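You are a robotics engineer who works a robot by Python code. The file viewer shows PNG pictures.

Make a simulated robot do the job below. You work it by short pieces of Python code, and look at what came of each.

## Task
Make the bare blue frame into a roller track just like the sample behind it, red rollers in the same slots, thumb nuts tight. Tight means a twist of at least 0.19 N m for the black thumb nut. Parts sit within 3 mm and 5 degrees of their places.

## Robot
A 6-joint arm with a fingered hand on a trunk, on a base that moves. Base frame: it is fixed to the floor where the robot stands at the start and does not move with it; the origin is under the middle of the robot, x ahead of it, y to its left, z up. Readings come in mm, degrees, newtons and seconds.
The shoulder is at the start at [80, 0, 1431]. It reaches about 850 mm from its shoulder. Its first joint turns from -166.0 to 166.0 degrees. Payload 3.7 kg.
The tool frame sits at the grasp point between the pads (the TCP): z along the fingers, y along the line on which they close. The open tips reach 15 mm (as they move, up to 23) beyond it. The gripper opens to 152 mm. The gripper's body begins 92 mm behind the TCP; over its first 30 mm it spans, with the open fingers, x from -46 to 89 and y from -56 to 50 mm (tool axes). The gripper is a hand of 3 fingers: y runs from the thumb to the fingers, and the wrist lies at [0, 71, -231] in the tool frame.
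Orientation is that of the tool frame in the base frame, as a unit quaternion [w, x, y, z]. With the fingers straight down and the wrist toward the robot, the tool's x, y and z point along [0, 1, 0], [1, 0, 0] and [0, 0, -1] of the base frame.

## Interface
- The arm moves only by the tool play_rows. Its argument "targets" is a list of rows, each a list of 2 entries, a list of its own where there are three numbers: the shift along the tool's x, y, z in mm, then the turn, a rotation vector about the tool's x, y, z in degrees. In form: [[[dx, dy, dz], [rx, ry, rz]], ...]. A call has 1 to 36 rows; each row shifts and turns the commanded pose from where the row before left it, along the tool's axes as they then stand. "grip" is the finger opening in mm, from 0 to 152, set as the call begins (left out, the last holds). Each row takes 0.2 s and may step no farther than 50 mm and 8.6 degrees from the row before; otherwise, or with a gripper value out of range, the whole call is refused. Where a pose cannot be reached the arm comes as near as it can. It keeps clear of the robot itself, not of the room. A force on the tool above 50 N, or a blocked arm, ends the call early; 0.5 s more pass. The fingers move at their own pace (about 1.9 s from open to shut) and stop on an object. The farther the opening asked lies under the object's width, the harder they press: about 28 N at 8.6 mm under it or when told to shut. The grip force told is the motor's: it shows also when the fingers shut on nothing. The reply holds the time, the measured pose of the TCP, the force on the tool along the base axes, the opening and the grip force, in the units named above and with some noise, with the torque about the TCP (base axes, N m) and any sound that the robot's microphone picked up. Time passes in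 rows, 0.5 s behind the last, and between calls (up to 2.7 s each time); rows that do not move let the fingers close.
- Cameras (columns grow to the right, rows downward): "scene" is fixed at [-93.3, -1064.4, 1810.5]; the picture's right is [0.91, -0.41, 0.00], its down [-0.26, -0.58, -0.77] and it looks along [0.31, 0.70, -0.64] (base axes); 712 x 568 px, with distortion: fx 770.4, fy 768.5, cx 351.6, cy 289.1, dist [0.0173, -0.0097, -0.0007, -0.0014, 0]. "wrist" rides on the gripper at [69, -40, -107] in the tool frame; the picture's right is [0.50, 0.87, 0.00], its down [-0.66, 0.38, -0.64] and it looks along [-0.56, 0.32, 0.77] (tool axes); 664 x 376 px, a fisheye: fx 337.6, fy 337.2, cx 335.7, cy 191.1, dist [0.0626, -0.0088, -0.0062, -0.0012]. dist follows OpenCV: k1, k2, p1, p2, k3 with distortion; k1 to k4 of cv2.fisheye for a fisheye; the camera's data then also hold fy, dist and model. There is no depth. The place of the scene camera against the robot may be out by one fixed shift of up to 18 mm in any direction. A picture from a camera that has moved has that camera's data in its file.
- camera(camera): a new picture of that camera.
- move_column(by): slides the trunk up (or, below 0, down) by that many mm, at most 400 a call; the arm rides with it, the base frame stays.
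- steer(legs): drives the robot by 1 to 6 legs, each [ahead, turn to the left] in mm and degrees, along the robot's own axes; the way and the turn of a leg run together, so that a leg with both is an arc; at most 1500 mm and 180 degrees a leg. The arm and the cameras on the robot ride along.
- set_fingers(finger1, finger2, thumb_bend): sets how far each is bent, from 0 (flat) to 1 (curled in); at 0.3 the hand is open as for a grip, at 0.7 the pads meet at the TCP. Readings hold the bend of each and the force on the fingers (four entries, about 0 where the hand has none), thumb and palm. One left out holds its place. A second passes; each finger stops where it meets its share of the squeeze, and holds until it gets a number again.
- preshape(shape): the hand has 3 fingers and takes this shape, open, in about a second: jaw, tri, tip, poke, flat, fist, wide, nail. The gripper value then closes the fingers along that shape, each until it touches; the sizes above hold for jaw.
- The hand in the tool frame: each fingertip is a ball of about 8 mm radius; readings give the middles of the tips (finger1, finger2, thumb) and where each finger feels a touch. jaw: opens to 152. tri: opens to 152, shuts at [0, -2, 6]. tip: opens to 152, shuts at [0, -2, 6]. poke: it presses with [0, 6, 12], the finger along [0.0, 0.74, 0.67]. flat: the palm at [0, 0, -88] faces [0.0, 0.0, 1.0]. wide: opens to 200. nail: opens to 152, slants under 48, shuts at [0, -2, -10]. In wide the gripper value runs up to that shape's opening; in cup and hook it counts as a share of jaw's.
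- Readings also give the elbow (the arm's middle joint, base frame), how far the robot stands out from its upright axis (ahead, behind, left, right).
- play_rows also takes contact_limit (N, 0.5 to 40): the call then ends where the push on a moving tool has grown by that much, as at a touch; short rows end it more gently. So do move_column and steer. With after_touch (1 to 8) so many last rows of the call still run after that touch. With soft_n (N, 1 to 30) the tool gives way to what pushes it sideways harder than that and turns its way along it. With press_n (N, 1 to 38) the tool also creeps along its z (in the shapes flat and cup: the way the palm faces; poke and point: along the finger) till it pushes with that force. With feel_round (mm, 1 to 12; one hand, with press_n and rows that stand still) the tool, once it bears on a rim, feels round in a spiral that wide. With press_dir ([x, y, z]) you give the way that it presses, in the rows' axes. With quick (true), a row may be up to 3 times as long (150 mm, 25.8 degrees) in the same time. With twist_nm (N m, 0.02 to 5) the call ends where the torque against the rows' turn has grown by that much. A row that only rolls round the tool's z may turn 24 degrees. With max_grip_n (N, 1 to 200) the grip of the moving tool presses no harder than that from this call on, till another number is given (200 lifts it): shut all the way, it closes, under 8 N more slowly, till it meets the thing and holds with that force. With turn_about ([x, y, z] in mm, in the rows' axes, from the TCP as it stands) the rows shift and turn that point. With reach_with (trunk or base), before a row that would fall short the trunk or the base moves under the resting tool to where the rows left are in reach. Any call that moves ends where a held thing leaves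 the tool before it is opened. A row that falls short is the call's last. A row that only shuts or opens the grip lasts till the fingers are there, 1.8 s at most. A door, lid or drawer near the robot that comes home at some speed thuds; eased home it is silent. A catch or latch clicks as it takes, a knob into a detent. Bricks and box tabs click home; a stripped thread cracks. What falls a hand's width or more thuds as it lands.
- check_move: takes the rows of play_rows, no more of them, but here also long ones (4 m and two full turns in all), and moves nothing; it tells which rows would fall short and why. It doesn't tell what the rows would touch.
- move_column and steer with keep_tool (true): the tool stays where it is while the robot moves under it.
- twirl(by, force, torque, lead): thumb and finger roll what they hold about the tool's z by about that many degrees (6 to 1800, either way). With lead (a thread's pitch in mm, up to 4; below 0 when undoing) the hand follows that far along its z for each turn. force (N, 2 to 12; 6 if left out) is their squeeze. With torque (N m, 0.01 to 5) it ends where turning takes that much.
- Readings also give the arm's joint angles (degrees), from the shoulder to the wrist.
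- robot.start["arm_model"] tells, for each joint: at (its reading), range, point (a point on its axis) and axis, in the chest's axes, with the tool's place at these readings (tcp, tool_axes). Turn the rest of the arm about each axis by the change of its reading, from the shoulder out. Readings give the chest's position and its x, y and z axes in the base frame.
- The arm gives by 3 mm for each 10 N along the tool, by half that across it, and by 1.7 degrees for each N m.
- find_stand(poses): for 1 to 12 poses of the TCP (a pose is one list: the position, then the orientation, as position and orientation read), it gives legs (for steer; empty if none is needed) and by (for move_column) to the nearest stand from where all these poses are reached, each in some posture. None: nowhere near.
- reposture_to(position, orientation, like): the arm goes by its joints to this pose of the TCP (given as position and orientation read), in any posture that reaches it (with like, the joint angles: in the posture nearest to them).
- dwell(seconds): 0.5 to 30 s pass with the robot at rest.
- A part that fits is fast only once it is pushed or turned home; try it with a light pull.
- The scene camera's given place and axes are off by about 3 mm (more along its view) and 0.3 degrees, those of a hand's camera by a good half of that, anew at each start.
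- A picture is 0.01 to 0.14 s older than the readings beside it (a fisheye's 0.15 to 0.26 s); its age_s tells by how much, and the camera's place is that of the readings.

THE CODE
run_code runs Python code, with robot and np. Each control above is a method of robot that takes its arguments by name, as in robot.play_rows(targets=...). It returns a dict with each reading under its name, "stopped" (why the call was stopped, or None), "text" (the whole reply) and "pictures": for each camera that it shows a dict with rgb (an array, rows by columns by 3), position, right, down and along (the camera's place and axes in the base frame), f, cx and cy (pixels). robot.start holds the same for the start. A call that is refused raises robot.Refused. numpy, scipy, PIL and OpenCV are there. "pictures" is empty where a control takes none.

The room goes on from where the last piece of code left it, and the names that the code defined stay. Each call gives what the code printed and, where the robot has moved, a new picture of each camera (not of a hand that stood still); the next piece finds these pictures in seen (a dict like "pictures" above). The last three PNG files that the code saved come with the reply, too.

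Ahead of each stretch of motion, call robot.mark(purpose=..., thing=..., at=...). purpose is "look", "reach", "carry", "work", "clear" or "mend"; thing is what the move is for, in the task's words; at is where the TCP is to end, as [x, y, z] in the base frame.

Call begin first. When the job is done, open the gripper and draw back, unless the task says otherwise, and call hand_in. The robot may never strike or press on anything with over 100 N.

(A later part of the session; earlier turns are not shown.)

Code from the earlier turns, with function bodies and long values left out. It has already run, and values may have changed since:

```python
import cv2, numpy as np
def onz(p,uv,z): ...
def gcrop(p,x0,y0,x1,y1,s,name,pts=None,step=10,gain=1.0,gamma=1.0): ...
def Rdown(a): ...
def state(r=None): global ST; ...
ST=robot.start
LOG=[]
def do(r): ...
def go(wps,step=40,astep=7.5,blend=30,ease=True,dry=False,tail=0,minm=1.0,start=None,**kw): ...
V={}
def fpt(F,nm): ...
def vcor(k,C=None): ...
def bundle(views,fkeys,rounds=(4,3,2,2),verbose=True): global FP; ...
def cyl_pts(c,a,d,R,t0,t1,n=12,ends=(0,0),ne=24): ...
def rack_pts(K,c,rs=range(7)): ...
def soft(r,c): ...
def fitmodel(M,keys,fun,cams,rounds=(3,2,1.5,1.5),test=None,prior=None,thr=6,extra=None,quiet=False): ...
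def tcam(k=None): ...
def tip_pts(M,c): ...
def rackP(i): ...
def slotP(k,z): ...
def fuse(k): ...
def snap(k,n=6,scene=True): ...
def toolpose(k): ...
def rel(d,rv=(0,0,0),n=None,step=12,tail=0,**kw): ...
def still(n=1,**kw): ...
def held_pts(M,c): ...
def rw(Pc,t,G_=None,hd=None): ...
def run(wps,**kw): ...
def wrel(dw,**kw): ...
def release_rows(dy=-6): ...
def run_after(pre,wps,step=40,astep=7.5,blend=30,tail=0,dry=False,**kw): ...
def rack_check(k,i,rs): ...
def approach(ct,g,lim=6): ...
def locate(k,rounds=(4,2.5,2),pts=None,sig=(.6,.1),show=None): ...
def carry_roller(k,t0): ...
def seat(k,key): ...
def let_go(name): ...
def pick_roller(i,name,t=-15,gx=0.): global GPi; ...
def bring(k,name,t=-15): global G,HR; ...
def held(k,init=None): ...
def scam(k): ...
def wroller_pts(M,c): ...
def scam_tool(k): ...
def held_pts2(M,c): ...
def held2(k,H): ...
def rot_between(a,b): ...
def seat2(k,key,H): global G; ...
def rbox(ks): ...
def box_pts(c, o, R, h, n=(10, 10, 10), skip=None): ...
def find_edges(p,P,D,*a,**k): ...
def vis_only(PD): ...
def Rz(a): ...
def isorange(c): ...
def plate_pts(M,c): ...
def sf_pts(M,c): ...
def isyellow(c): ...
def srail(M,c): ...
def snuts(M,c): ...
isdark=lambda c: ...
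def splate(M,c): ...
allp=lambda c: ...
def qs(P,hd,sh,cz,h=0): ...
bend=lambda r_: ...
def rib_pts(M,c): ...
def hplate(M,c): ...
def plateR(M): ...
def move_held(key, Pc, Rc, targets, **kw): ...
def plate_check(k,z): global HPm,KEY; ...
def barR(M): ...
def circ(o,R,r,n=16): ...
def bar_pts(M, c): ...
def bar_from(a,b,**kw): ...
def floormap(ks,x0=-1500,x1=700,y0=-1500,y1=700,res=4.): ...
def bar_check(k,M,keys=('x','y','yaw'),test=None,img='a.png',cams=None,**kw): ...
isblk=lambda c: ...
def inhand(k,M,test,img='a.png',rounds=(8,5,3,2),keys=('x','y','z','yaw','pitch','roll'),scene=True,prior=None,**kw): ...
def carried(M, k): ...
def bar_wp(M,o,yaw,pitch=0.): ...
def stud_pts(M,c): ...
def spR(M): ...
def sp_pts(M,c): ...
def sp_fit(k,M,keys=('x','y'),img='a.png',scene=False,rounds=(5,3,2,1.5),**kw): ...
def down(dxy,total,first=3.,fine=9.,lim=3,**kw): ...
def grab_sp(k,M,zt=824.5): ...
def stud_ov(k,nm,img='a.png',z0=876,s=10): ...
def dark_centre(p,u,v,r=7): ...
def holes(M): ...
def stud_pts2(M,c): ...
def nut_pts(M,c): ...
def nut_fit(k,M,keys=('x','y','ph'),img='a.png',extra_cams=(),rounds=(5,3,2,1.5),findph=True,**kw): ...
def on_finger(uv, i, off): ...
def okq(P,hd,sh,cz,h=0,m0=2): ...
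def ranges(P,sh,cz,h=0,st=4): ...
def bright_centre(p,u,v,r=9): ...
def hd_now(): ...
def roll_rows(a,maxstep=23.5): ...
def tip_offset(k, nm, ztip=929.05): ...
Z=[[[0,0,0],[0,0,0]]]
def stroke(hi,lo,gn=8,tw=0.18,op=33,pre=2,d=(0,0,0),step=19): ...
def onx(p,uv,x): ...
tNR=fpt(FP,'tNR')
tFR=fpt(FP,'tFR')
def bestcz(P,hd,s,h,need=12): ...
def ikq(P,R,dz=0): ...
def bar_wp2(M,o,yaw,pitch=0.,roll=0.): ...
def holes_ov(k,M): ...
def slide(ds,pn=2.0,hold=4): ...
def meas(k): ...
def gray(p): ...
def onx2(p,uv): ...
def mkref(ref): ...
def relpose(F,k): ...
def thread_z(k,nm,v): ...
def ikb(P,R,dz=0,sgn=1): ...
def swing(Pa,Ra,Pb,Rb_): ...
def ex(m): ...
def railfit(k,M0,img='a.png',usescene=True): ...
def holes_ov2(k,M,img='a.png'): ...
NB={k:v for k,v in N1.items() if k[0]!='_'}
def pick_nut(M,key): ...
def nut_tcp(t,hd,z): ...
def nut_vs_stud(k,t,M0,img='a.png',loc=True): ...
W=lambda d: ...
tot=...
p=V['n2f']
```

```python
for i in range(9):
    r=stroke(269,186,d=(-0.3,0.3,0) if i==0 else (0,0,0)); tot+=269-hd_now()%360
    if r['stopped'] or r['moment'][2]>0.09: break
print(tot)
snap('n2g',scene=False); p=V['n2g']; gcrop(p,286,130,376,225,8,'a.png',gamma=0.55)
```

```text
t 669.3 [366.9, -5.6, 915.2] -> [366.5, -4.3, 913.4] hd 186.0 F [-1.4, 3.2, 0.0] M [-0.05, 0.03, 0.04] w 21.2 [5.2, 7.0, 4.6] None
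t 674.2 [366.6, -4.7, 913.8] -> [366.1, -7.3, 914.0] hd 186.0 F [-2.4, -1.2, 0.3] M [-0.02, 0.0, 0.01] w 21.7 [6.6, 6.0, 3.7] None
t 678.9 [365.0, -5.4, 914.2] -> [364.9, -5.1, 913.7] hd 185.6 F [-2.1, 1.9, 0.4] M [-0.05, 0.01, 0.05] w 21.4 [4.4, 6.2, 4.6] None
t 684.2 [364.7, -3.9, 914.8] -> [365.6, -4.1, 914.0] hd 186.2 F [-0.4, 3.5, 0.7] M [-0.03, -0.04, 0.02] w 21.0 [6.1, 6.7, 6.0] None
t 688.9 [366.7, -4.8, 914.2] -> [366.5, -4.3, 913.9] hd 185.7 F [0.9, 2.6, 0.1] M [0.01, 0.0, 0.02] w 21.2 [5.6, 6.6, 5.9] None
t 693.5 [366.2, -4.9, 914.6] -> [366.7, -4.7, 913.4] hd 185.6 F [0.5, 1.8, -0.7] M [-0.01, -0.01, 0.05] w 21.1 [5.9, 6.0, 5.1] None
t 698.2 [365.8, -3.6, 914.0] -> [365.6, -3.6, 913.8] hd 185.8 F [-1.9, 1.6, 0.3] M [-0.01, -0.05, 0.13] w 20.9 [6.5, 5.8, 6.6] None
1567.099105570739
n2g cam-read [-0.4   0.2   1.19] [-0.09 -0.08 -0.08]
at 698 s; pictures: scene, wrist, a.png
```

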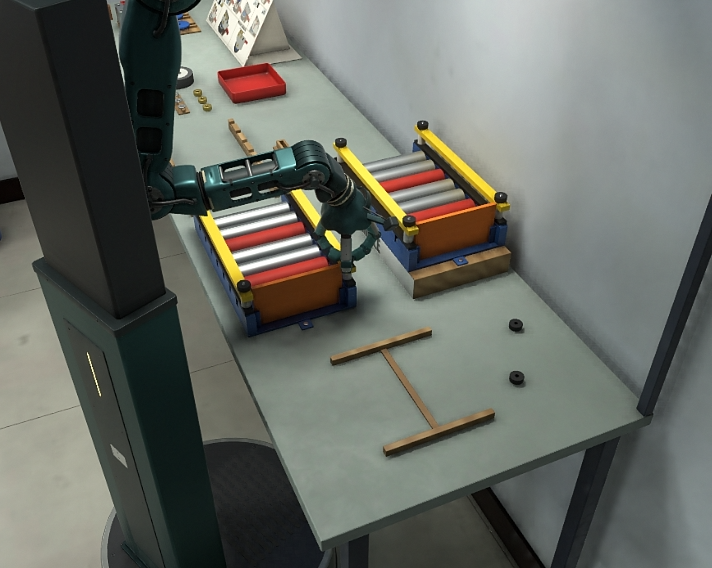

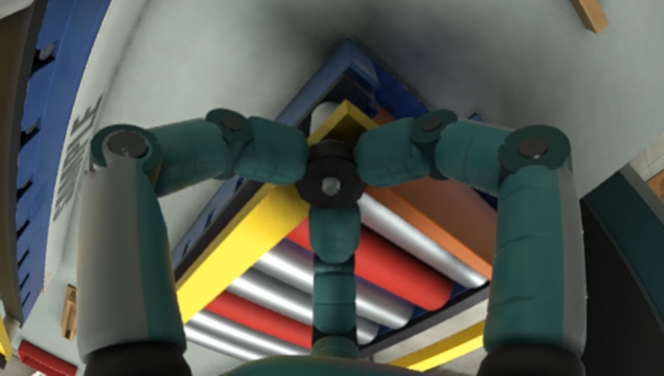

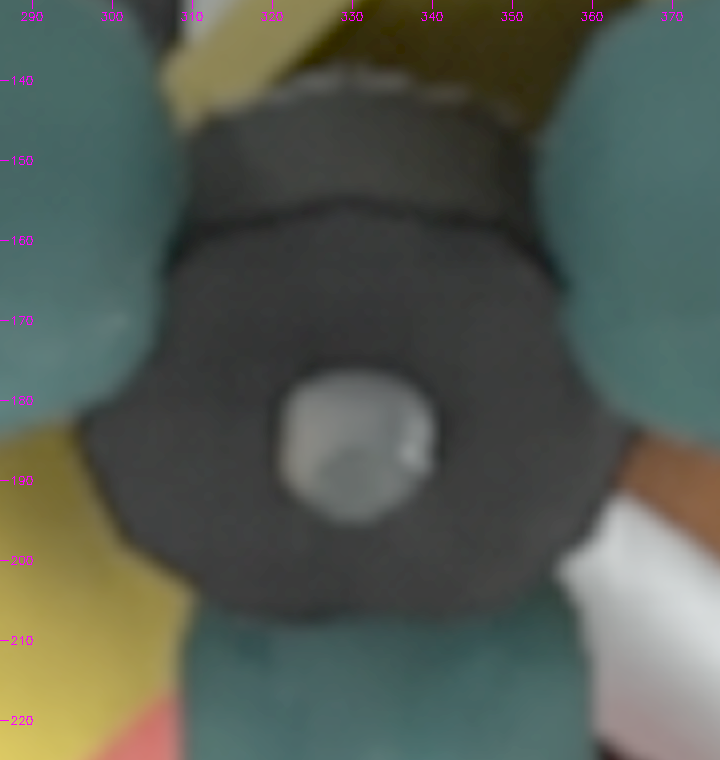

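```python
def regrip(hi,d=(0,0,0),gn=16,op=33):
    a=((hi-hd_now()+180)%360)-180
    r=robot.play_rows(targets=Z+[[(state()[1].T@np.array(d,float)).tolist(),[0,0,-8]]]+roll_rows(-a+8),grip=op); state(r); LOG.append({k:v for k,v in r.items() if k!='pictures'})
    print('open: p',r['position'],'F',r['ft_force'],'M',r['moment'])
    assert r['stopped'] is None
regrip(222,d=(0.3,-0.5,-0.4))
r=do(robot.play_rows(targets=Z*3+[[[0,0,0],[0,0,2.5]]]*14,grip=0,max_grip_n=16,twist_nm=0.27))
print(r['text'])
```

```text
open: p [366.4, -6.2, 913.3] F [-0.7, 0.2, -0.4] M [-0.03, 0.01, 0.02]
t 705.8 stop None | p [364.8, -5.0, 912.6] hd -172.62 z [-0.005, 0.004, -1.0] | F [-2.7, -0.6, -0.6] M [0.04, -0.06, 0.21] | w 20.1 gf 15.8 [10.9, 13.4, 0.0, 0.0, 14.4, 0.0] | cz 1475.7
time_s: 705.8
position: [364.8, -5.0, 912.6]
orientation: [0.0, 0.751, -0.66, -0.003]
ft_force: [-2.7, -0.6, -0.6]
moment: [0.04, -0.06, 0.21]
gripper_width: 20.1
finger_force: 15.8
shape: nail
bend: [0.72, 0.72, 0.56]
finger forces: [10.9, 13.4, 0.0, 0.0, 14.4, 0.0]
fingertips: [[13.5, 8.2, -10.9], [-13.3, 8.1, -11.4], [0.1, -19.1, -10.5]]
touch: [[9.9, 4.0, -11.0], [-9.9, 3.8, -11.3], [0.0, -13.7, -10.4]]
joint angles: [34.8, -19.6, 0.0, 117.4, 14.7, -60.6, 157.3]
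elbow: [38.8, 41.9, 1141.9]
joints allow a turn about the tool's z of: [0.0, -80.0]
trunk travel left (down, up): [-836.0, 4.0]
robot x, y, heading: [44.3, -5.8, 22.3]
stands out: [374.0, 268.0, 304.0, 304.0]
chest position: [42.7, -6.0, 1475.7]
chest axes: [[0.9248, 0.3804, 0.0002], [-0.3804, 0.9248, -0.0002], [-0.0003, 0.0001, 1.0]]
stops so far: 1
at 706 s; pictures: scene, wrist
```

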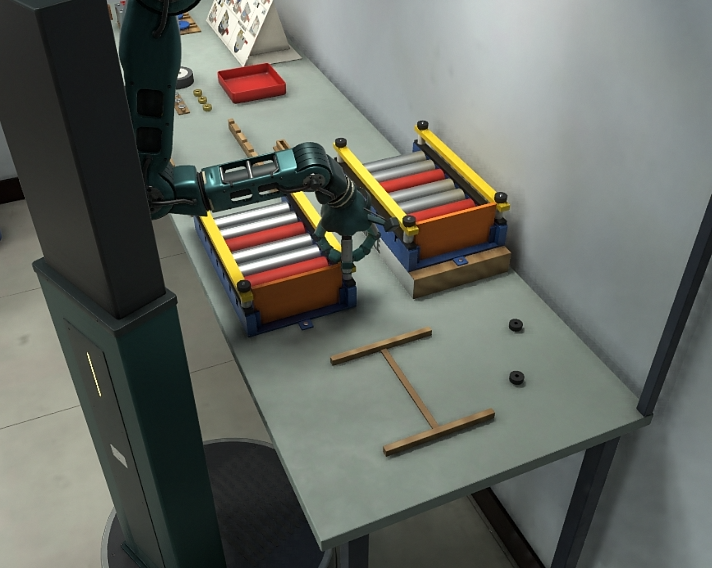

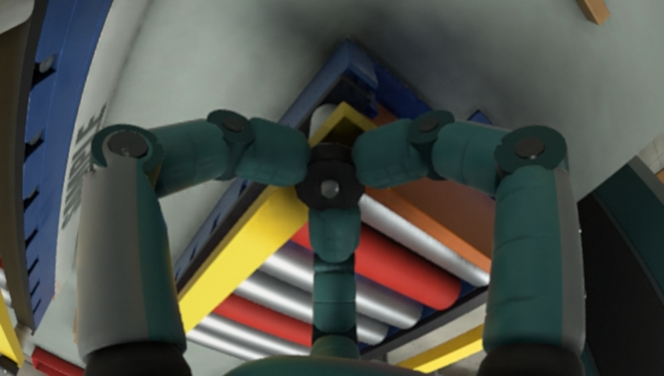

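```python
regrip(220,d=(0.5,0,0.3))
r=do(robot.play_rows(targets=Z*3+[[[0,0,0],[0,0,2.5]]]*13,grip=0,max_grip_n=16,twist_nm=0.28))
print(ST['fingertips'],ST['finger forces'])
```

```text
open: p [366.8, -5.5, 914.1] F [0.3, -0.2, 0.5] M [-0.02, -0.01, 0.0]
t 714.0 stop stopped in row 16: the torque grew by the amount asked; the commanded pose is now the measured one | p [366.4, -6.1, 913.7] hd -168.72 z [-0.004, -0.005, -1.0] | F [0.6, -1.2, 0.3] M [0.03, 0.0, 0.21] | w 20.6 gf 16.1 [13.2, 15.9, 0.0, 0.1, 10.0, 0.0] | cz 1474.9
[[13.5, 7.9, -12.2], [-15.9, 9.6, -11.5], [0.4, -17.8, -11.6]] [13.2, 15.9, 0.0, 0.1, 10.0, 0.0]
at 714 s; pictures: scene, wrist
```

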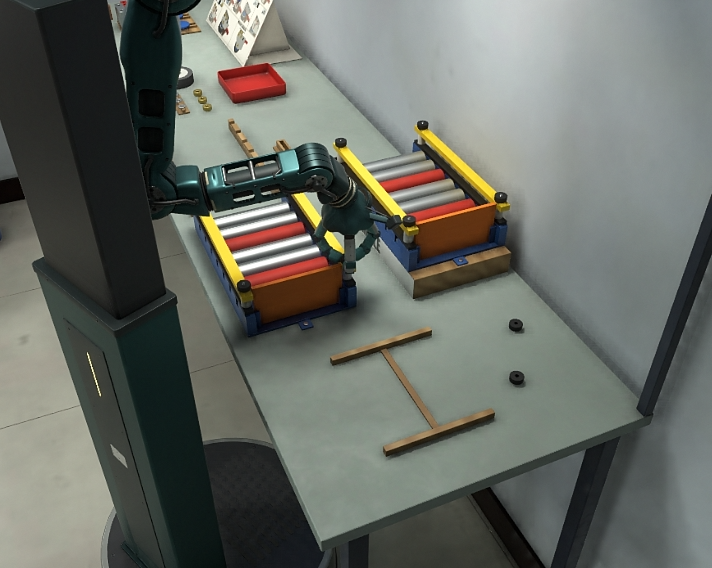

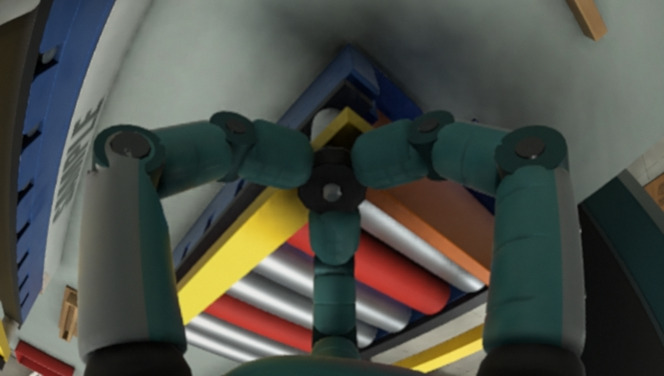

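```python
p=vcor('n2a'); N3w=onz(p,dark_centre(p,421,30,r=12),829.9)[0]; print(N3w)
robot.mark(purpose='clear',thing='black thumb nut',at=[370,-15,950])
r=still(1,grip=37)
p_,R_=state()
wps=[((p_[0],p_[1],950),R_),((430,-140,958),Rdown(188)),((N3w[0],N3w[1],958),Rdown(180))]
rows=go(wps,dry=2,step=45,blend=20)
robot.mark(purpose='reach',thing='black thumb nut',at=[N3w[0],N3w[1],818])
r=run(wps,step=45,blend=20)
r=do(robot.move_column(by=-113))
snap('n3a')
Mn=nut_fit('n3a',dict(NB,x=N3w[0],y=N3w[1]),rounds=(9,5,3,2))
```

```text
[ 620.8  -209.35  829.9 ]
t 715.4 stop None | p [366.2, -5.9, 913.8] hd -169.29 z [-0.001, -0.004, -1.0] | F [-0.4, 0.3, 0.6] M [-0.02, 0.01, -0.02] | w 37.1 gf 0.1 [0.0, 0.1, 0.0, 0.0, 0.0, 0.0] | cz 1474.9
[366.  -6. 928.] tilt 0 [ 35. -19. 120.  16. -65. 154.]
[372. -17. 950.] tilt 0 [ 38. -17. 124.  17. -71. 153.]
[390. -55. 953.] tilt 0 [ 46. -12. 120.  22. -75. 147.]
[408. -93. 955.] tilt 0 [ 52.  -6. 116.  24. -77. 143.]
[ 427. -131.  957.] tilt 0 [ 57.  -0. 110.  26. -79. 140.]
[ 462. -152.  958.] tilt 0 [ 56.   6. 102.  25. -77. 141.]
[ 502. -166.  958.] tilt 0 [ 54.  13.  93.  24. -74. 143.]
[ 542. -181.  958.] tilt 0 [ 53.  20.  83.  22. -69. 145.]
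[ 581. -195.  958.] tilt 0 [ 52.  27.  70.  22. -64. 145.]
[ 608. -205.  958.] tilt 0 [ 51.  33.  60.  21. -59. 145.]
[ 621. -209.  958.] tilt 0 [ 51.  36.  54.  22. -56. 145.]
rows 11 audit (17.9, 12.4, 1132)
rows 11 audit (17.9, 12.4, 1132)
t 718.1 stop None | p [623.0, -208.0, 956.8] hd -179.84 z [-0.006, -0.0, -1.0] | F [1.0, -0.7, -0.7] M [0.01, 0.03, 0.01] | w 37.2 gf 0.0 [0.0, 0.0, 0.0, 0.1, 0.0, 0.0] | cz 1474.9
t 720.0 stop None | p [622.6, -208.1, 845.7] hd -179.84 z [-0.001, -0.001, -1.0] | F [-1.0, -0.6, 0.5] M [0.01, -0.01, 0.02] | w 37.2 gf 0.2 [0.0, 0.0, 0.0, 0.0, 0.0, 0.0] | cz 1361.5
n3a cam-read [-1.05  0.24 -0.02] [-0.06 -0.06  0.01]
 n 62 med 0.23;
{'x': (619.89, 0.05), 'y': (-206.82, 0.05), 'ph': (23.88, 1.75)}
in tool [-1.18  2.15 15.79]
at 720 s; pictures: scene, wrist, a.png
```

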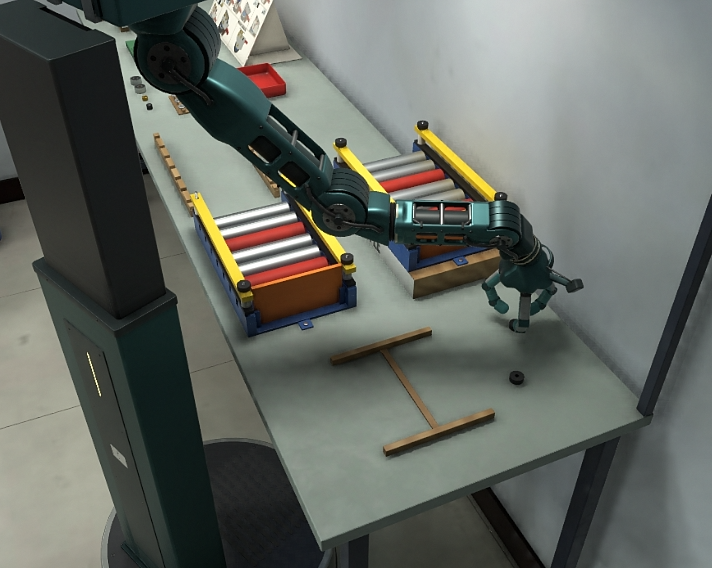

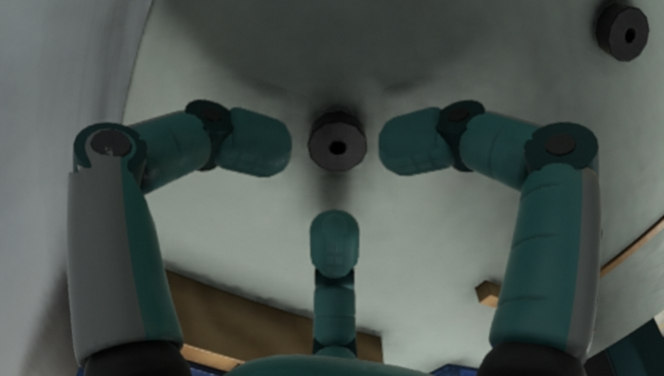

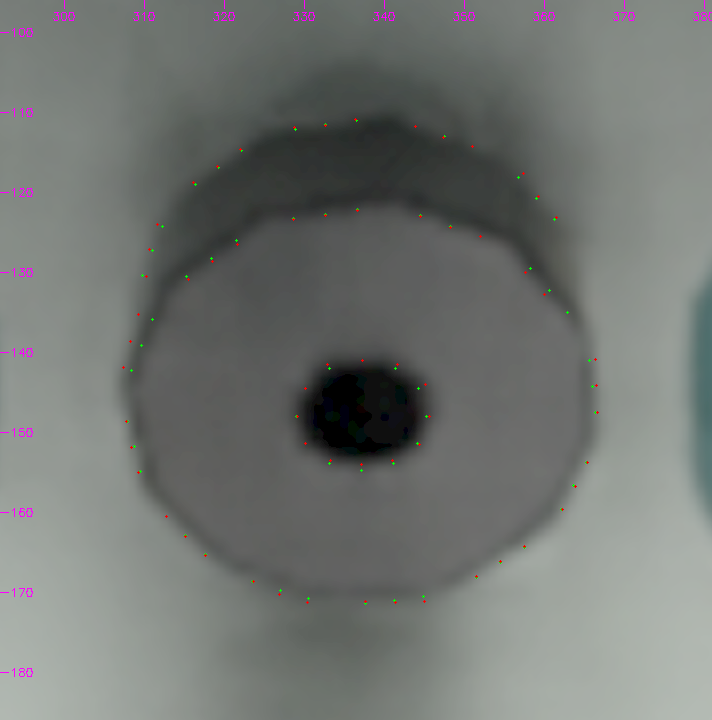

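```python
Mn['_g']=Mn['_g']+[0.7,-0.4,0]
pick_nut(Mn,'n3a')
robot.mark(purpose='carry',thing='black thumb nut',at=[tFR[0],tFR[1],916])
r=do(robot.play_rows(targets=[[[0,0,-6],[0,0,0]],[[0,0,-8],[0,0,0]],[[0,0,-8],[0,0,0]]]+Z))
print(ST['fingertips'],ST['finger forces'])
snap('n3b')
p_,R_=toolpose('n3b'); c=p_+R_@np.array([-.5,-.8,-15])
Mn2=nut_fit('n3b',dict(NB,x=c[0],y=c[1],z=c[2],r=12.7,h=10),keys=('x','y','z','ph','tx','ty'),prior={'z':2,'tx':3,'ty':3})
```

```text
t 722.3 stop stopped in row 6: the force on the tool changed by as much as was asked; the commanded pose now lies on the row's line, as far along as the tool got | p [621.2, -207.9, 817.8] hd -179.84 z [-0.001, -0.001, -1.0] | F [-0.6, 0.0, 1.6] M [0.0, -0.04, 0.01] | w 36.9 gf 0.0 [0.3, 0.9, 0.0, 0.0, 0.0, 0.0] | cz 1361.5
t 724.3 stop None | p [620.2, -206.8, 816.1] hd -179.84 z [-0.001, -0.001, -1.0] | F [-0.7, -0.3, 3.2] M [-0.02, -0.03, 0.01] | w 22.7 gf 5.9 [6.2, 5.9, 0.0, 0.1, 4.3, 0.1] | cz 1361.8
[[16.0, 9.3, -11.1], [-14.6, 9.0, -10.4], [-0.1, -20.5, -10.8]] [6.2, 5.9, 0.0, 0.1, 4.3, 0.1]
t 725.3 stop None | p [620.5, -208.1, 837.0] hd -179.84 z [-0.001, -0.001, -1.0] | F [-0.3, -1.3, 0.0] M [0.03, -0.02, -0.02] | w 22.6 gf 5.7 [4.6, 4.1, 0.0, 0.1, 3.4, 0.0] | cz 1362.4
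[[16.0, 9.3, -11.1], [-14.6, 9.0, -10.4], [-0.1, -20.5, -10.8]] [4.6, 4.1, 0.0, 0.1, 3.4, 0.0]
n3b cam-read [-0.36  0.63  1.62] [-0.11 -0.07 -0.01]
 n 43 med 0.15;
{'x': (621.41, 0.12), 'y': (-208.61, 0.21), 'z': (853.6, 0.31), 'ph': (21.12, 1.63), 'tx': (-0.4, 0.65), 'ty': (1.46, 0.56)}
in tool [  0.84  -1.06 -15.79]
at 725 s; pictures: scene, wrist, a.png
```

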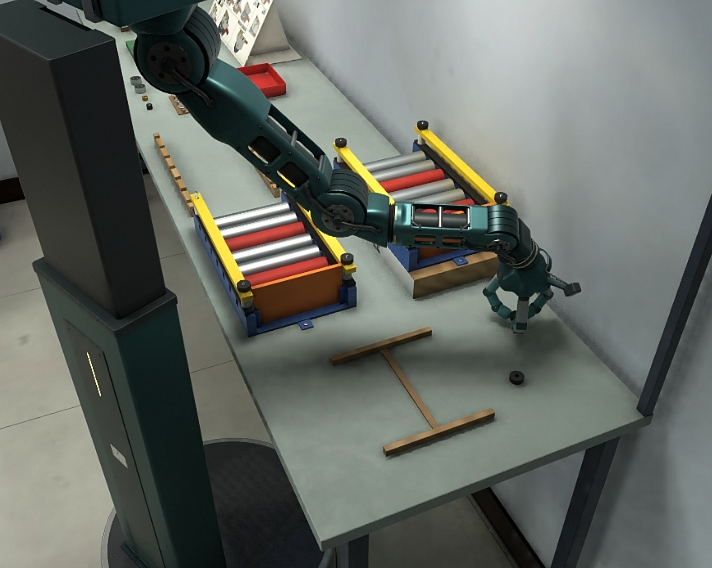

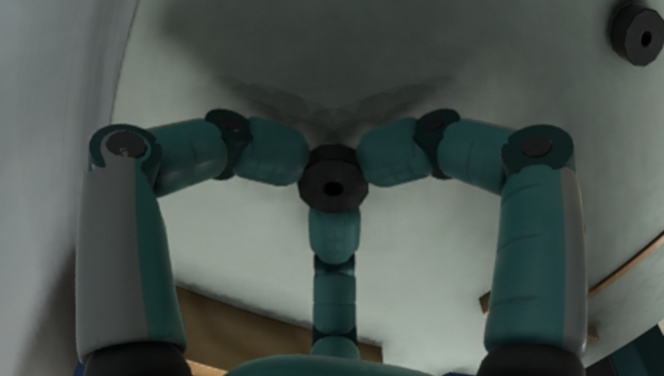

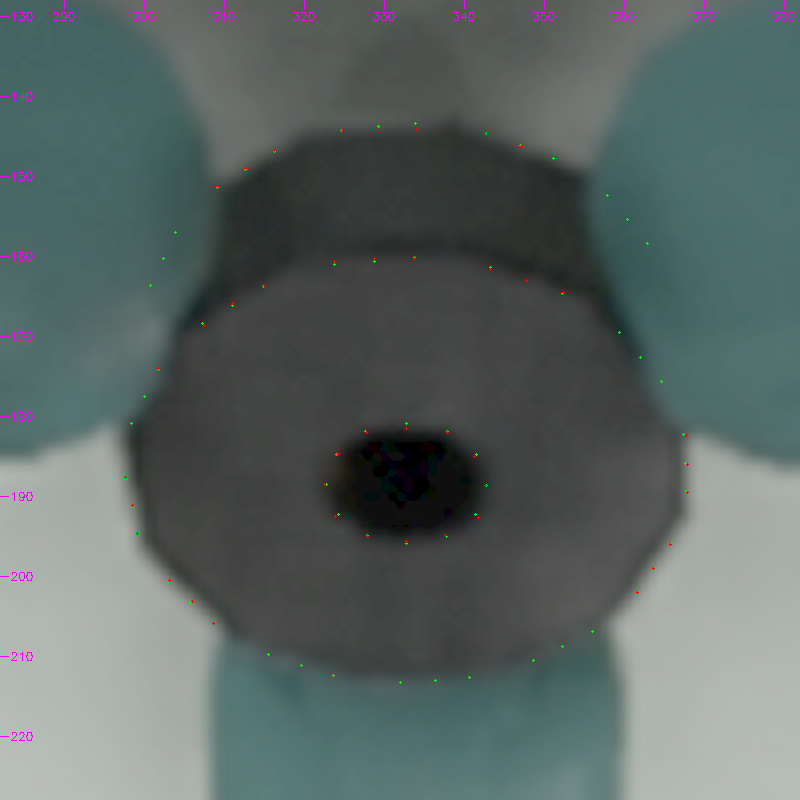

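```python
r=do(robot.move_column(by=113))
GN=np.array([0.7,-1.1,-15.5])
wps=[((450,-145,962),Rdown(203)),((385,-20,965),Rdown(235)),((375,150,965),Rdown(278)),((371,300,955),Rdown(319)),nut_tcp(tFR,326,934)]
rows=go(wps,dry=2,step=45)
r=run(wps,step=45,tail=2)
snap('n3c'); Mn3=nut_vs_stud('n3c',tFR,Mn2)
```

```text
t 727.2 stop None | p [619.9, -207.8, 949.0] hd -179.84 z [-0.001, -0.001, -1.0] | F [0.2, 0.1, 0.2] M [-0.02, 0.01, -0.03] | w 22.1 gf 6.1 [4.6, 3.9, 0.1, 0.1, 3.4, 0.1] | cz 1476.0
[ 606. -203.  950.] tilt 0 [ 51.  33.  59.  23. -58. 143.]
[ 579. -193.  952.] tilt 0 [ 52.  27.  69.  24. -64. 140.]
[ 538. -178.  955.] tilt 0 [ 54.  20.  82.  27. -72. 136.]
[ 498. -163.  958.] tilt 0 [ 56.  13.  92.  30. -79. 131.]
[ 458. -145.  961.] tilt 0 [ 58.   7. 101.  33. -85. 126.]
[ 436. -118.  963.] tilt 0 [ 57.   3. 107.  35. -90. 122.]
[421. -90. 963.] tilt 0 [ 55.   0. 110.  37. -93. 119.]
[407. -61. 964.] tilt 0 [ 52.  -3. 114.  38. -96. 116.]
[393. -33. 965.] tilt 0 [ 48.  -6. 117.  39. -98. 113.]
[385.  -5. 965.] tilt 0 [  43.   -7.  119.   40. -100.  111.]
[382.  24. 965.] tilt 0 [  37.   -8.  119.   40. -101.  110.]
[381.  53. 965.] tilt 0 [  31.   -7.  119.   41. -101.  110.]
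[379.  82. 965.] tilt 0 [  25.   -7.  118.   41. -102.  109.]
[377. 110. 965.] tilt 0 [  19.   -6.  117.   41. -103.  108.]
[376. 139. 965.] tilt 0 [  13.   -4.  115.   41. -103.  107.]
[375. 166. 964.] tilt 0 [   7.   -2.  112.   41. -104.  106.]
[374. 193. 962.] tilt 0 [   2.    1.  109.   42. -105.  104.]
[373. 219. 960.] tilt 0 [  -2.    4.  105.   42. -106.  101.]
[372. 246. 959.] tilt 0 [  -7.    7.  101.   42. -107.   98.]
[372. 273. 957.] tilt 0 [ -11.   11.   95.   42. -108.   94.]
[371. 299. 952.] tilt 0 [ -14.   15.   89.   41. -108.   90.]
[371. 316. 941.] tilt 0 [ -16.   17.   83.   41. -107.   85.]
[371. 324. 934.] tilt 0 [ -17.   19.   79.   40. -106.   82.]
rows 23 audit (6.9, 12.6, 1133)
rows 23 audit (6.9, 12.6, 1133)
t 732.7 stop None | p [371.5, 322.8, 935.5] hd -33.69 z [0.004, 0.0, -1.0] | F [0.8, 0.1, 0.0] M [-0.01, -0.02, 0.03] | w 21.8 gf 6.7 [4.6, 3.0, 0.0, 0.1, 4.0, 0.0] | cz 1476.3
n3c cam-read [-1.21  0.55  0.11] [ 0.09 -0.09  0.15]
n3c edges 47 med 0.19 view [ 0.08  0.46  0.18 -0.01 -0.01  0.02]
 n 40 med 0.14;
{'x': (370.72, 0.06), 'y': (323.82, 0.24), 'z': (951.06, 0.32), 'ph': (17.54, 1.79), 'tx': (0.32, 0.71), 'ty': (-1.81, 0.53)}
in tool [  0.94  -0.8  -15.33]
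nut - stud [-0.1  -1.12 22.  ] tool [370.92 322.59 935.73]
at 733 s; pictures: scene, wrist, b.png, t.png, a.png
```

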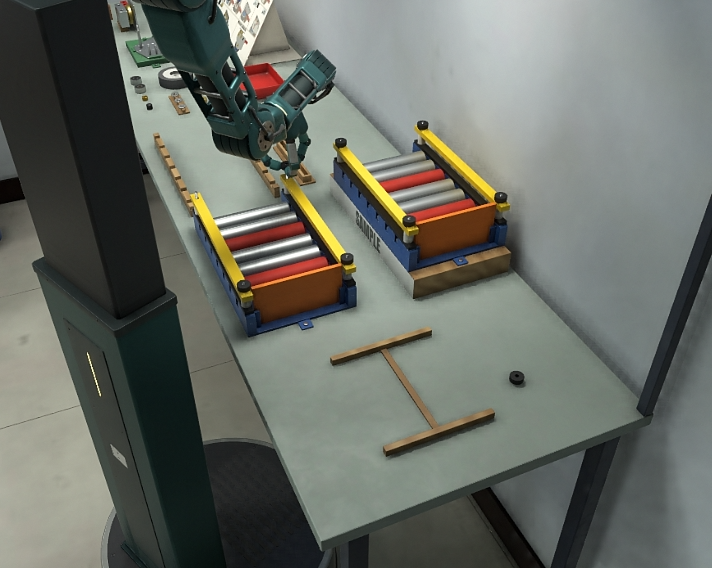

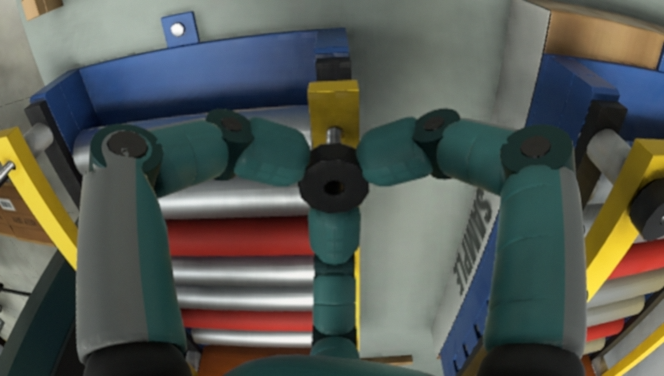

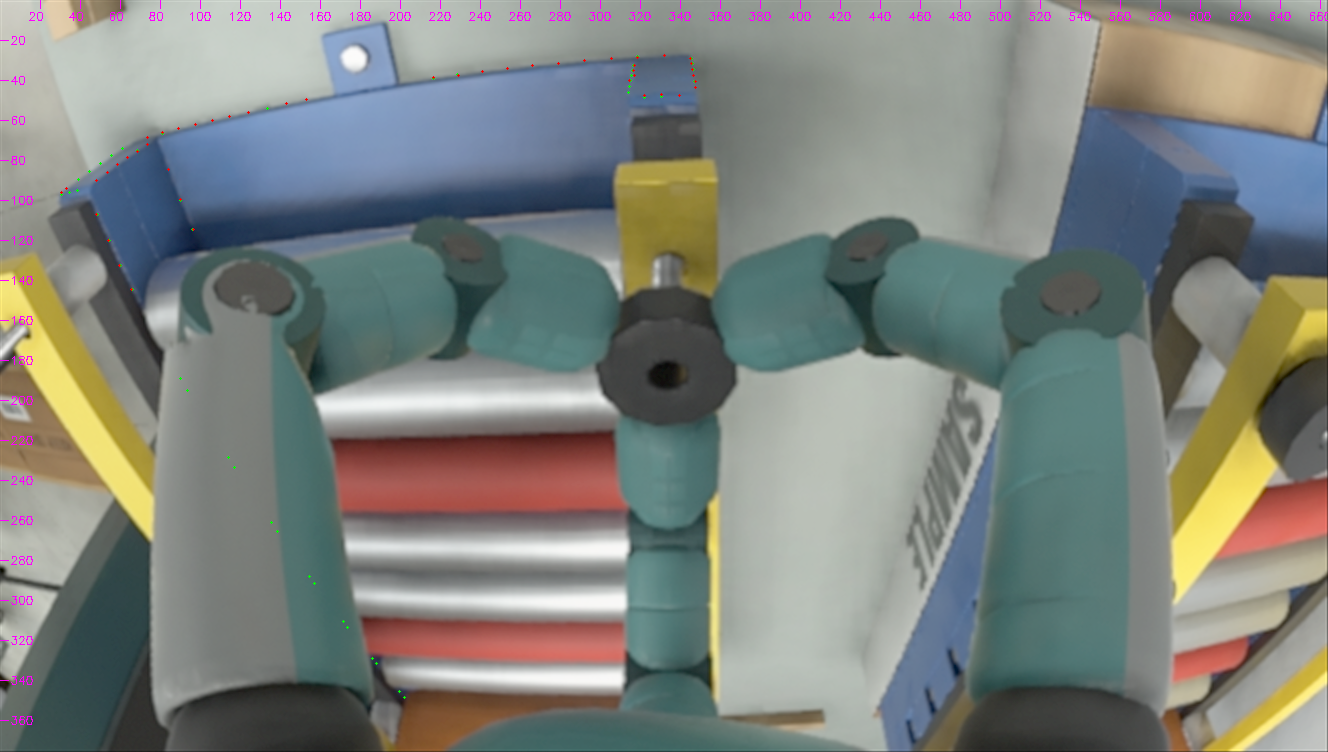

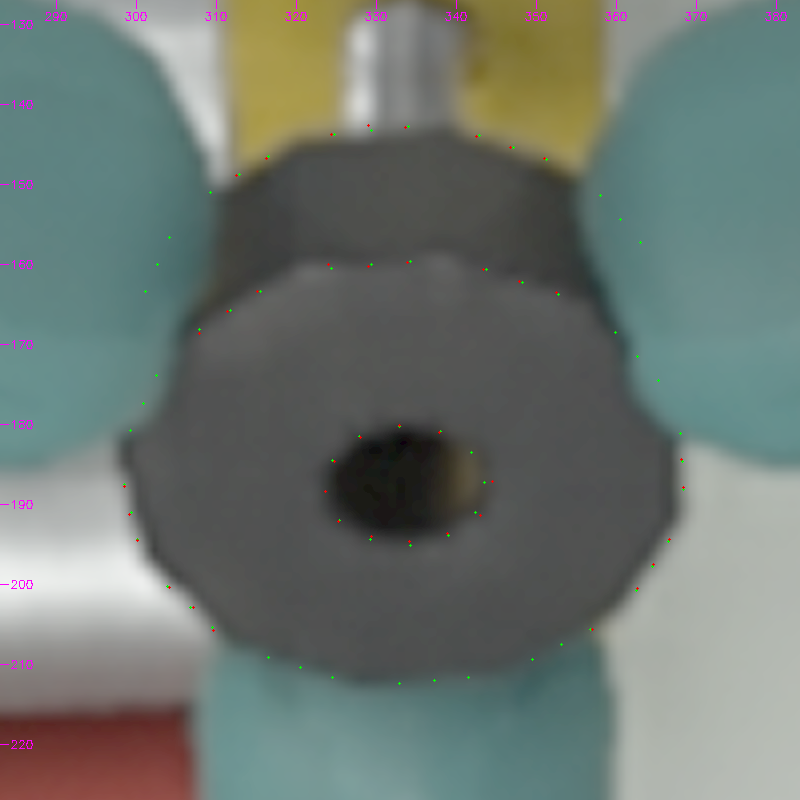

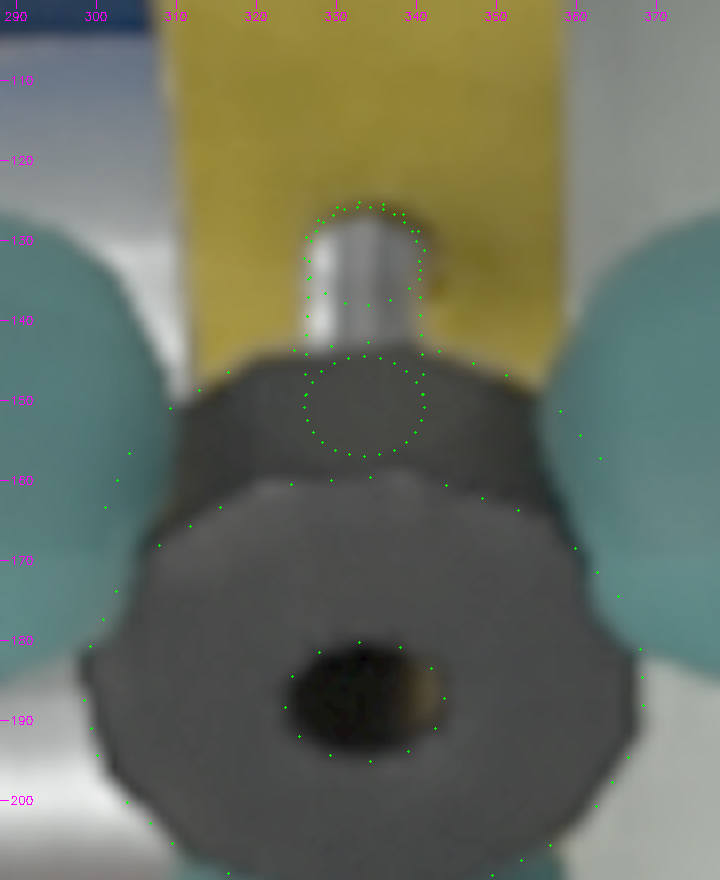

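```python
Rt=state()[1]
rows=[W((0.1,0.7,-2.0)),W((0,0,-2.0))]+[W((0,0,-2.0))]*3+[W((0,0,-2.5))]*4+[W((0,0,-1.5))]
r=do(robot.play_rows(targets=rows,contact_limit=3))
print(ST['fingertips'],ST['finger forces'])
if r['position'][2]>922:
    snap('n3d'); Mn4=nut_vs_stud('n3d',tFR,Mn3)
```

```text
t 735.2 stop None | p [371.3, 324.1, 916.0] hd -33.95 z [0.002, 0.001, -1.0] | F [0.3, -1.3, 1.7] M [0.03, 0.02, 0.0] | w 21.8 gf 5.7 [5.1, 4.0, 0.1, 0.0, 4.5, 0.1] | cz 1476.1
[[15.1, 9.7, -11.1], [-15.2, 8.8, -11.0], [0.6, -19.3, -11.9]] [5.1, 4.0, 0.1, 0.0, 4.5, 0.1]
at 735 s; pictures: scene, wrist
```

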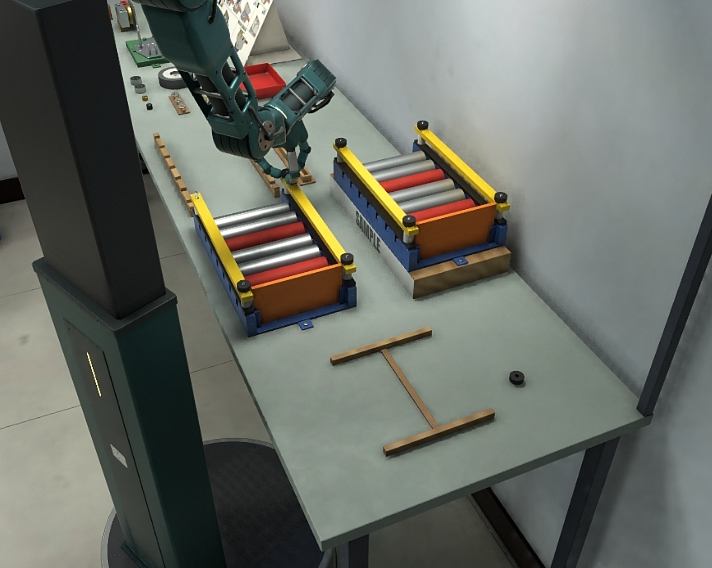

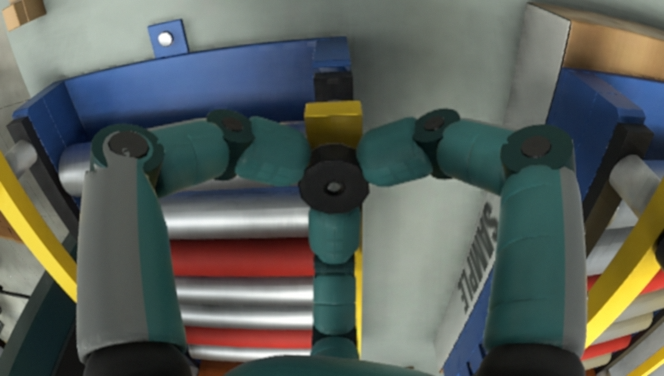

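```python
robot.mark(purpose='work',thing='black thumb nut',at=[tFR[0],tFR[1],914])
r=do(robot.play_rows(targets=roll_rows(81,12),press_n=2.5,twist_nm=0.15)); tot=81
print(ST["joints allow a turn about the tool's z of"],ST['joint angles'])
assert r['stopped'] is None
for i in range(4):
    r=stroke(343,245,d=(0,0,-0.5) if i==1 else (0,0,0),step=20); tot+=343-hd_now()%360
    if r['stopped'] or r['moment'][2]>0.11: break
print(tot)
snap('n3e',scene=False); p=V['n3e']; gcrop(p,286,130,376,225,8,'a.png',gamma=0.55)
```

```text
t 737.2 stop None | p [369.7, 324.4, 915.2] hd -115.07 z [0.0, 0.002, -1.0] | F [-1.2, 1.3, 2.6] M [-0.01, 0.01, 0.04] | w 22.2 gf 6.5 [5.0, 4.3, 0.0, 0.1, 5.0, 0.1] | cz 1475.0
[10.0, -100.0] [-24.2, 4.4, 0.0, 94.9, 13.6, -61.3, 159.1]
t 742.9 [370.2, 323.5, 914.9] -> [370.0, 323.5, 913.7] hd 244.7 F [-5.0, -0.8, -0.1] M [0.01, -0.06, 0.07] w 20.7 [6.0, 7.4, 4.3] None
t 749.6 [369.6, 323.5, 914.2] -> [367.7, 326.8, 915.6] hd 244.6 F [0.0, 4.7, -0.3] M [-0.06, 0.0, 0.03] w 20.6 [4.5, 5.2, 6.1] None
t 756.1 [370.6, 322.4, 914.7] -> [371.3, 324.3, 913.5] hd 244.8 F [-3.5, -0.8, -0.1] M [0.0, 0.0, 0.01] w 20.6 [6.8, 6.3, 5.9] None
t 761.2 [373.0, 324.1, 914.1] -> [371.0, 323.8, 913.2] hd 244.7 F [-2.3, -2.3, 0.8] M [-0.01, -0.04, 0.03] w 21.6 [5.4, 5.5, 3.8] None
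474.19631550310044
n3e cam-read [-1.26  0.53 -0.17] [ 0.09 -0.03 -0.06]
at 761 s; pictures: scene, wrist, a.png
```

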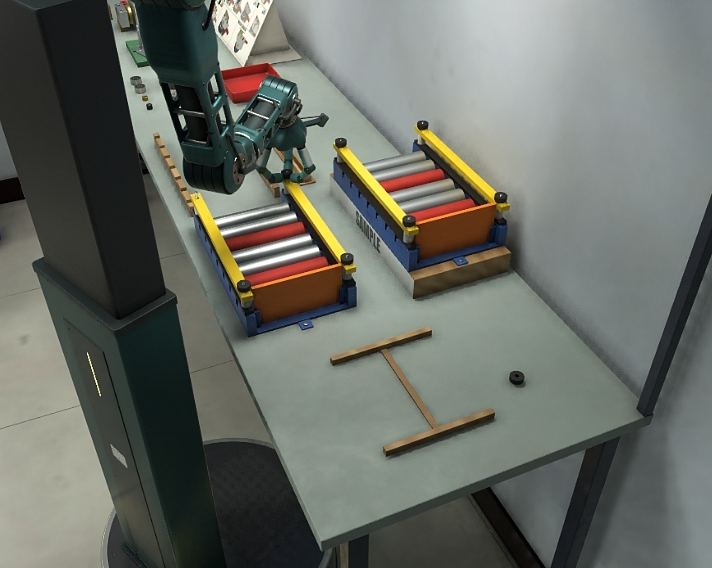

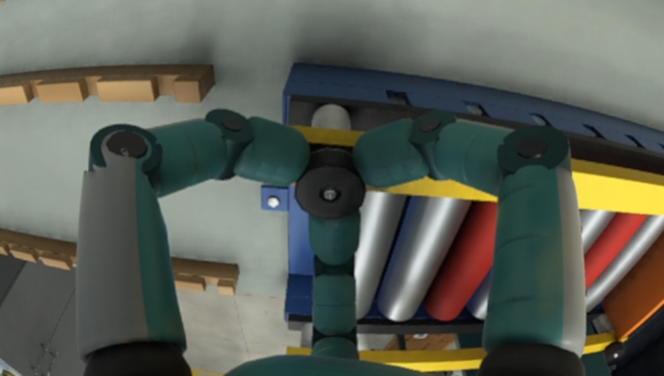

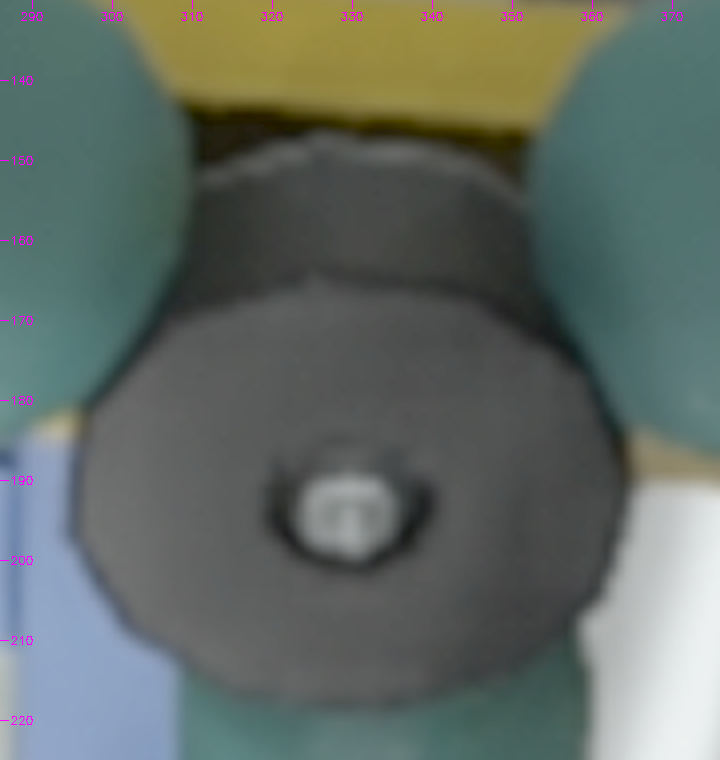

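```python
for i in range(6):
    r=stroke(343,245,d=(-0.5,0,0) if i==0 else (0,0,0),step=20); tot+=343-hd_now()%360
    if r['stopped'] or r['moment'][2]>0.10: break
print(tot)
snap('n3f',scene=False); p=V['n3f']; gcrop(p,286,130,376,225,8,'a.png',gamma=0.55)
```

```text
t 766.6 [369.3, 325.3, 915.4] -> [372.0, 324.6, 914.1] hd 245.0 F [0.6, 1.3, 0.3] M [0.02, 0.03, 0.04] w 20.9 [4.4, 4.0, 4.9] None
t 771.6 [371.6, 324.1, 914.3] -> [369.3, 324.2, 913.7] hd 244.6 F [-0.6, 2.0, 0.1] M [-0.01, -0.05, 0.0] w 21.9 [5.4, 6.0, 5.4] None
t 777.0 [370.7, 323.5, 913.6] -> [370.8, 323.8, 913.6] hd 244.9 F [-1.8, -2.2, -0.6] M [0.0, 0.0, 0.04] w 21.1 [6.4, 7.3, 3.9] None
t 782.2 [370.7, 323.2, 913.9] -> [371.2, 324.5, 914.2] hd 244.8 F [-2.5, 1.0, -0.2] M [0.0, -0.02, -0.01] w 20.6 [5.2, 5.8, 4.8] None
t 787.0 [371.2, 324.6, 914.7] -> [371.2, 324.4, 914.3] hd 244.8 F [-0.7, 0.4, -0.2] M [-0.02, -0.04, 0.0] w 20.5 [6.3, 6.4, 4.6] None
t 792.0 [371.2, 324.1, 913.5] -> [370.7, 324.6, 913.1] hd 244.7 F [-3.5, -0.4, -0.1] M [0.02, -0.03, 0.04] w 21.7 [5.7, 6.5, 4.5] None
1063.3111544606932
n3f cam-read [-1.03  0.21 -0.17] [-0.13  0.1  -0.1 ]
at 792 s; pictures: scene, wrist, a.png
```

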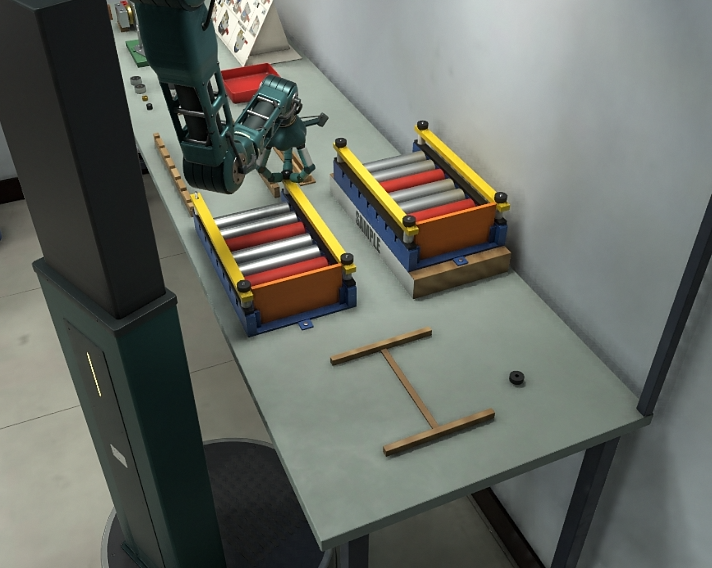

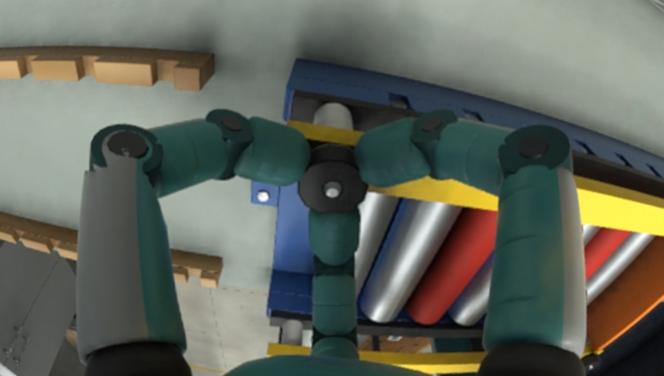

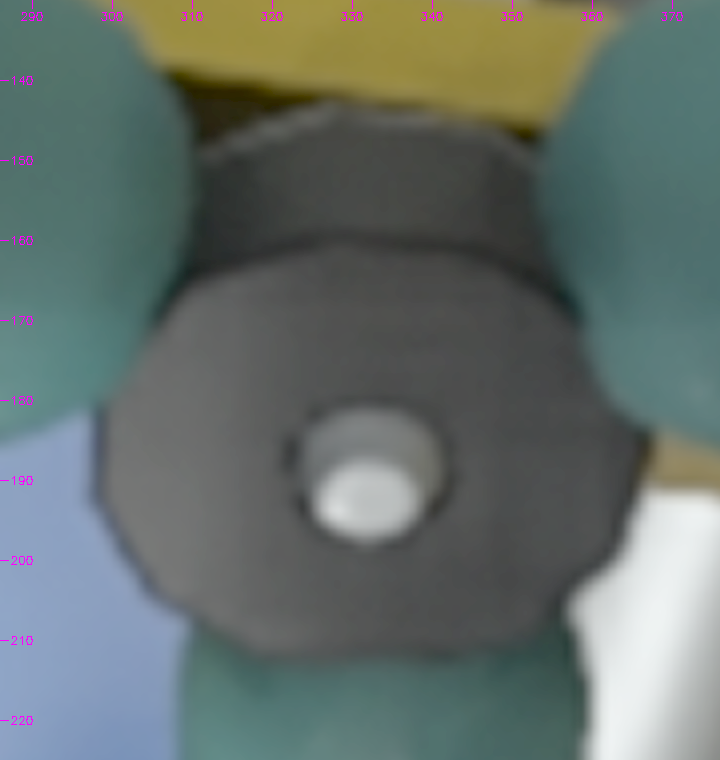

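```python
for i in range(7):
    r=stroke(343,245,step=20); tot+=343-hd_now()%360
    if r['stopped'] or r['moment'][2]>0.09: break
print(tot)
snap('n3g',scene=False); p=V['n3g']; gcrop(p,286,130,376,225,8,'a.png',gamma=0.55)
```

```text
t 796.8 [371.4, 324.3, 913.1] -> [370.7, 324.2, 913.3] hd 244.3 F [-3.8, 0.2, 0.3] M [0.02, -0.02, 0.05] w 20.7 [4.9, 6.3, 5.7] None
t 801.8 [370.9, 323.7, 913.8] -> [370.2, 325.1, 914.1] hd 244.8 F [-2.5, -0.2, -0.2] M [-0.01, -0.04, 0.04] w 20.5 [6.3, 6.4, 6.2] None
t 806.9 [370.3, 324.9, 914.5] -> [370.5, 325.1, 914.0] hd 244.7 F [-3.4, -1.6, -1.0] M [-0.01, -0.03, 0.02] w 20.6 [5.3, 6.7, 4.6] None
t 812.5 [371.1, 324.6, 916.2] -> [371.4, 324.2, 914.7] hd 244.6 F [-2.5, -2.4, 0.7] M [0.03, -0.04, 0.04] w 21.0 [6.2, 6.1, 4.7] None
t 817.3 [371.9, 324.3, 914.3] -> [371.8, 322.5, 912.8] hd 244.6 F [-1.3, -1.6, -0.3] M [0.03, -0.03, 0.15] w 20.9 [5.7, 6.6, 6.5] None
1555.2524431524998
n3g cam-read [-0.62  1.28  0.03] [-0.03 -0.05 -0.19]
at 817 s; pictures: scene, wrist, a.png
```

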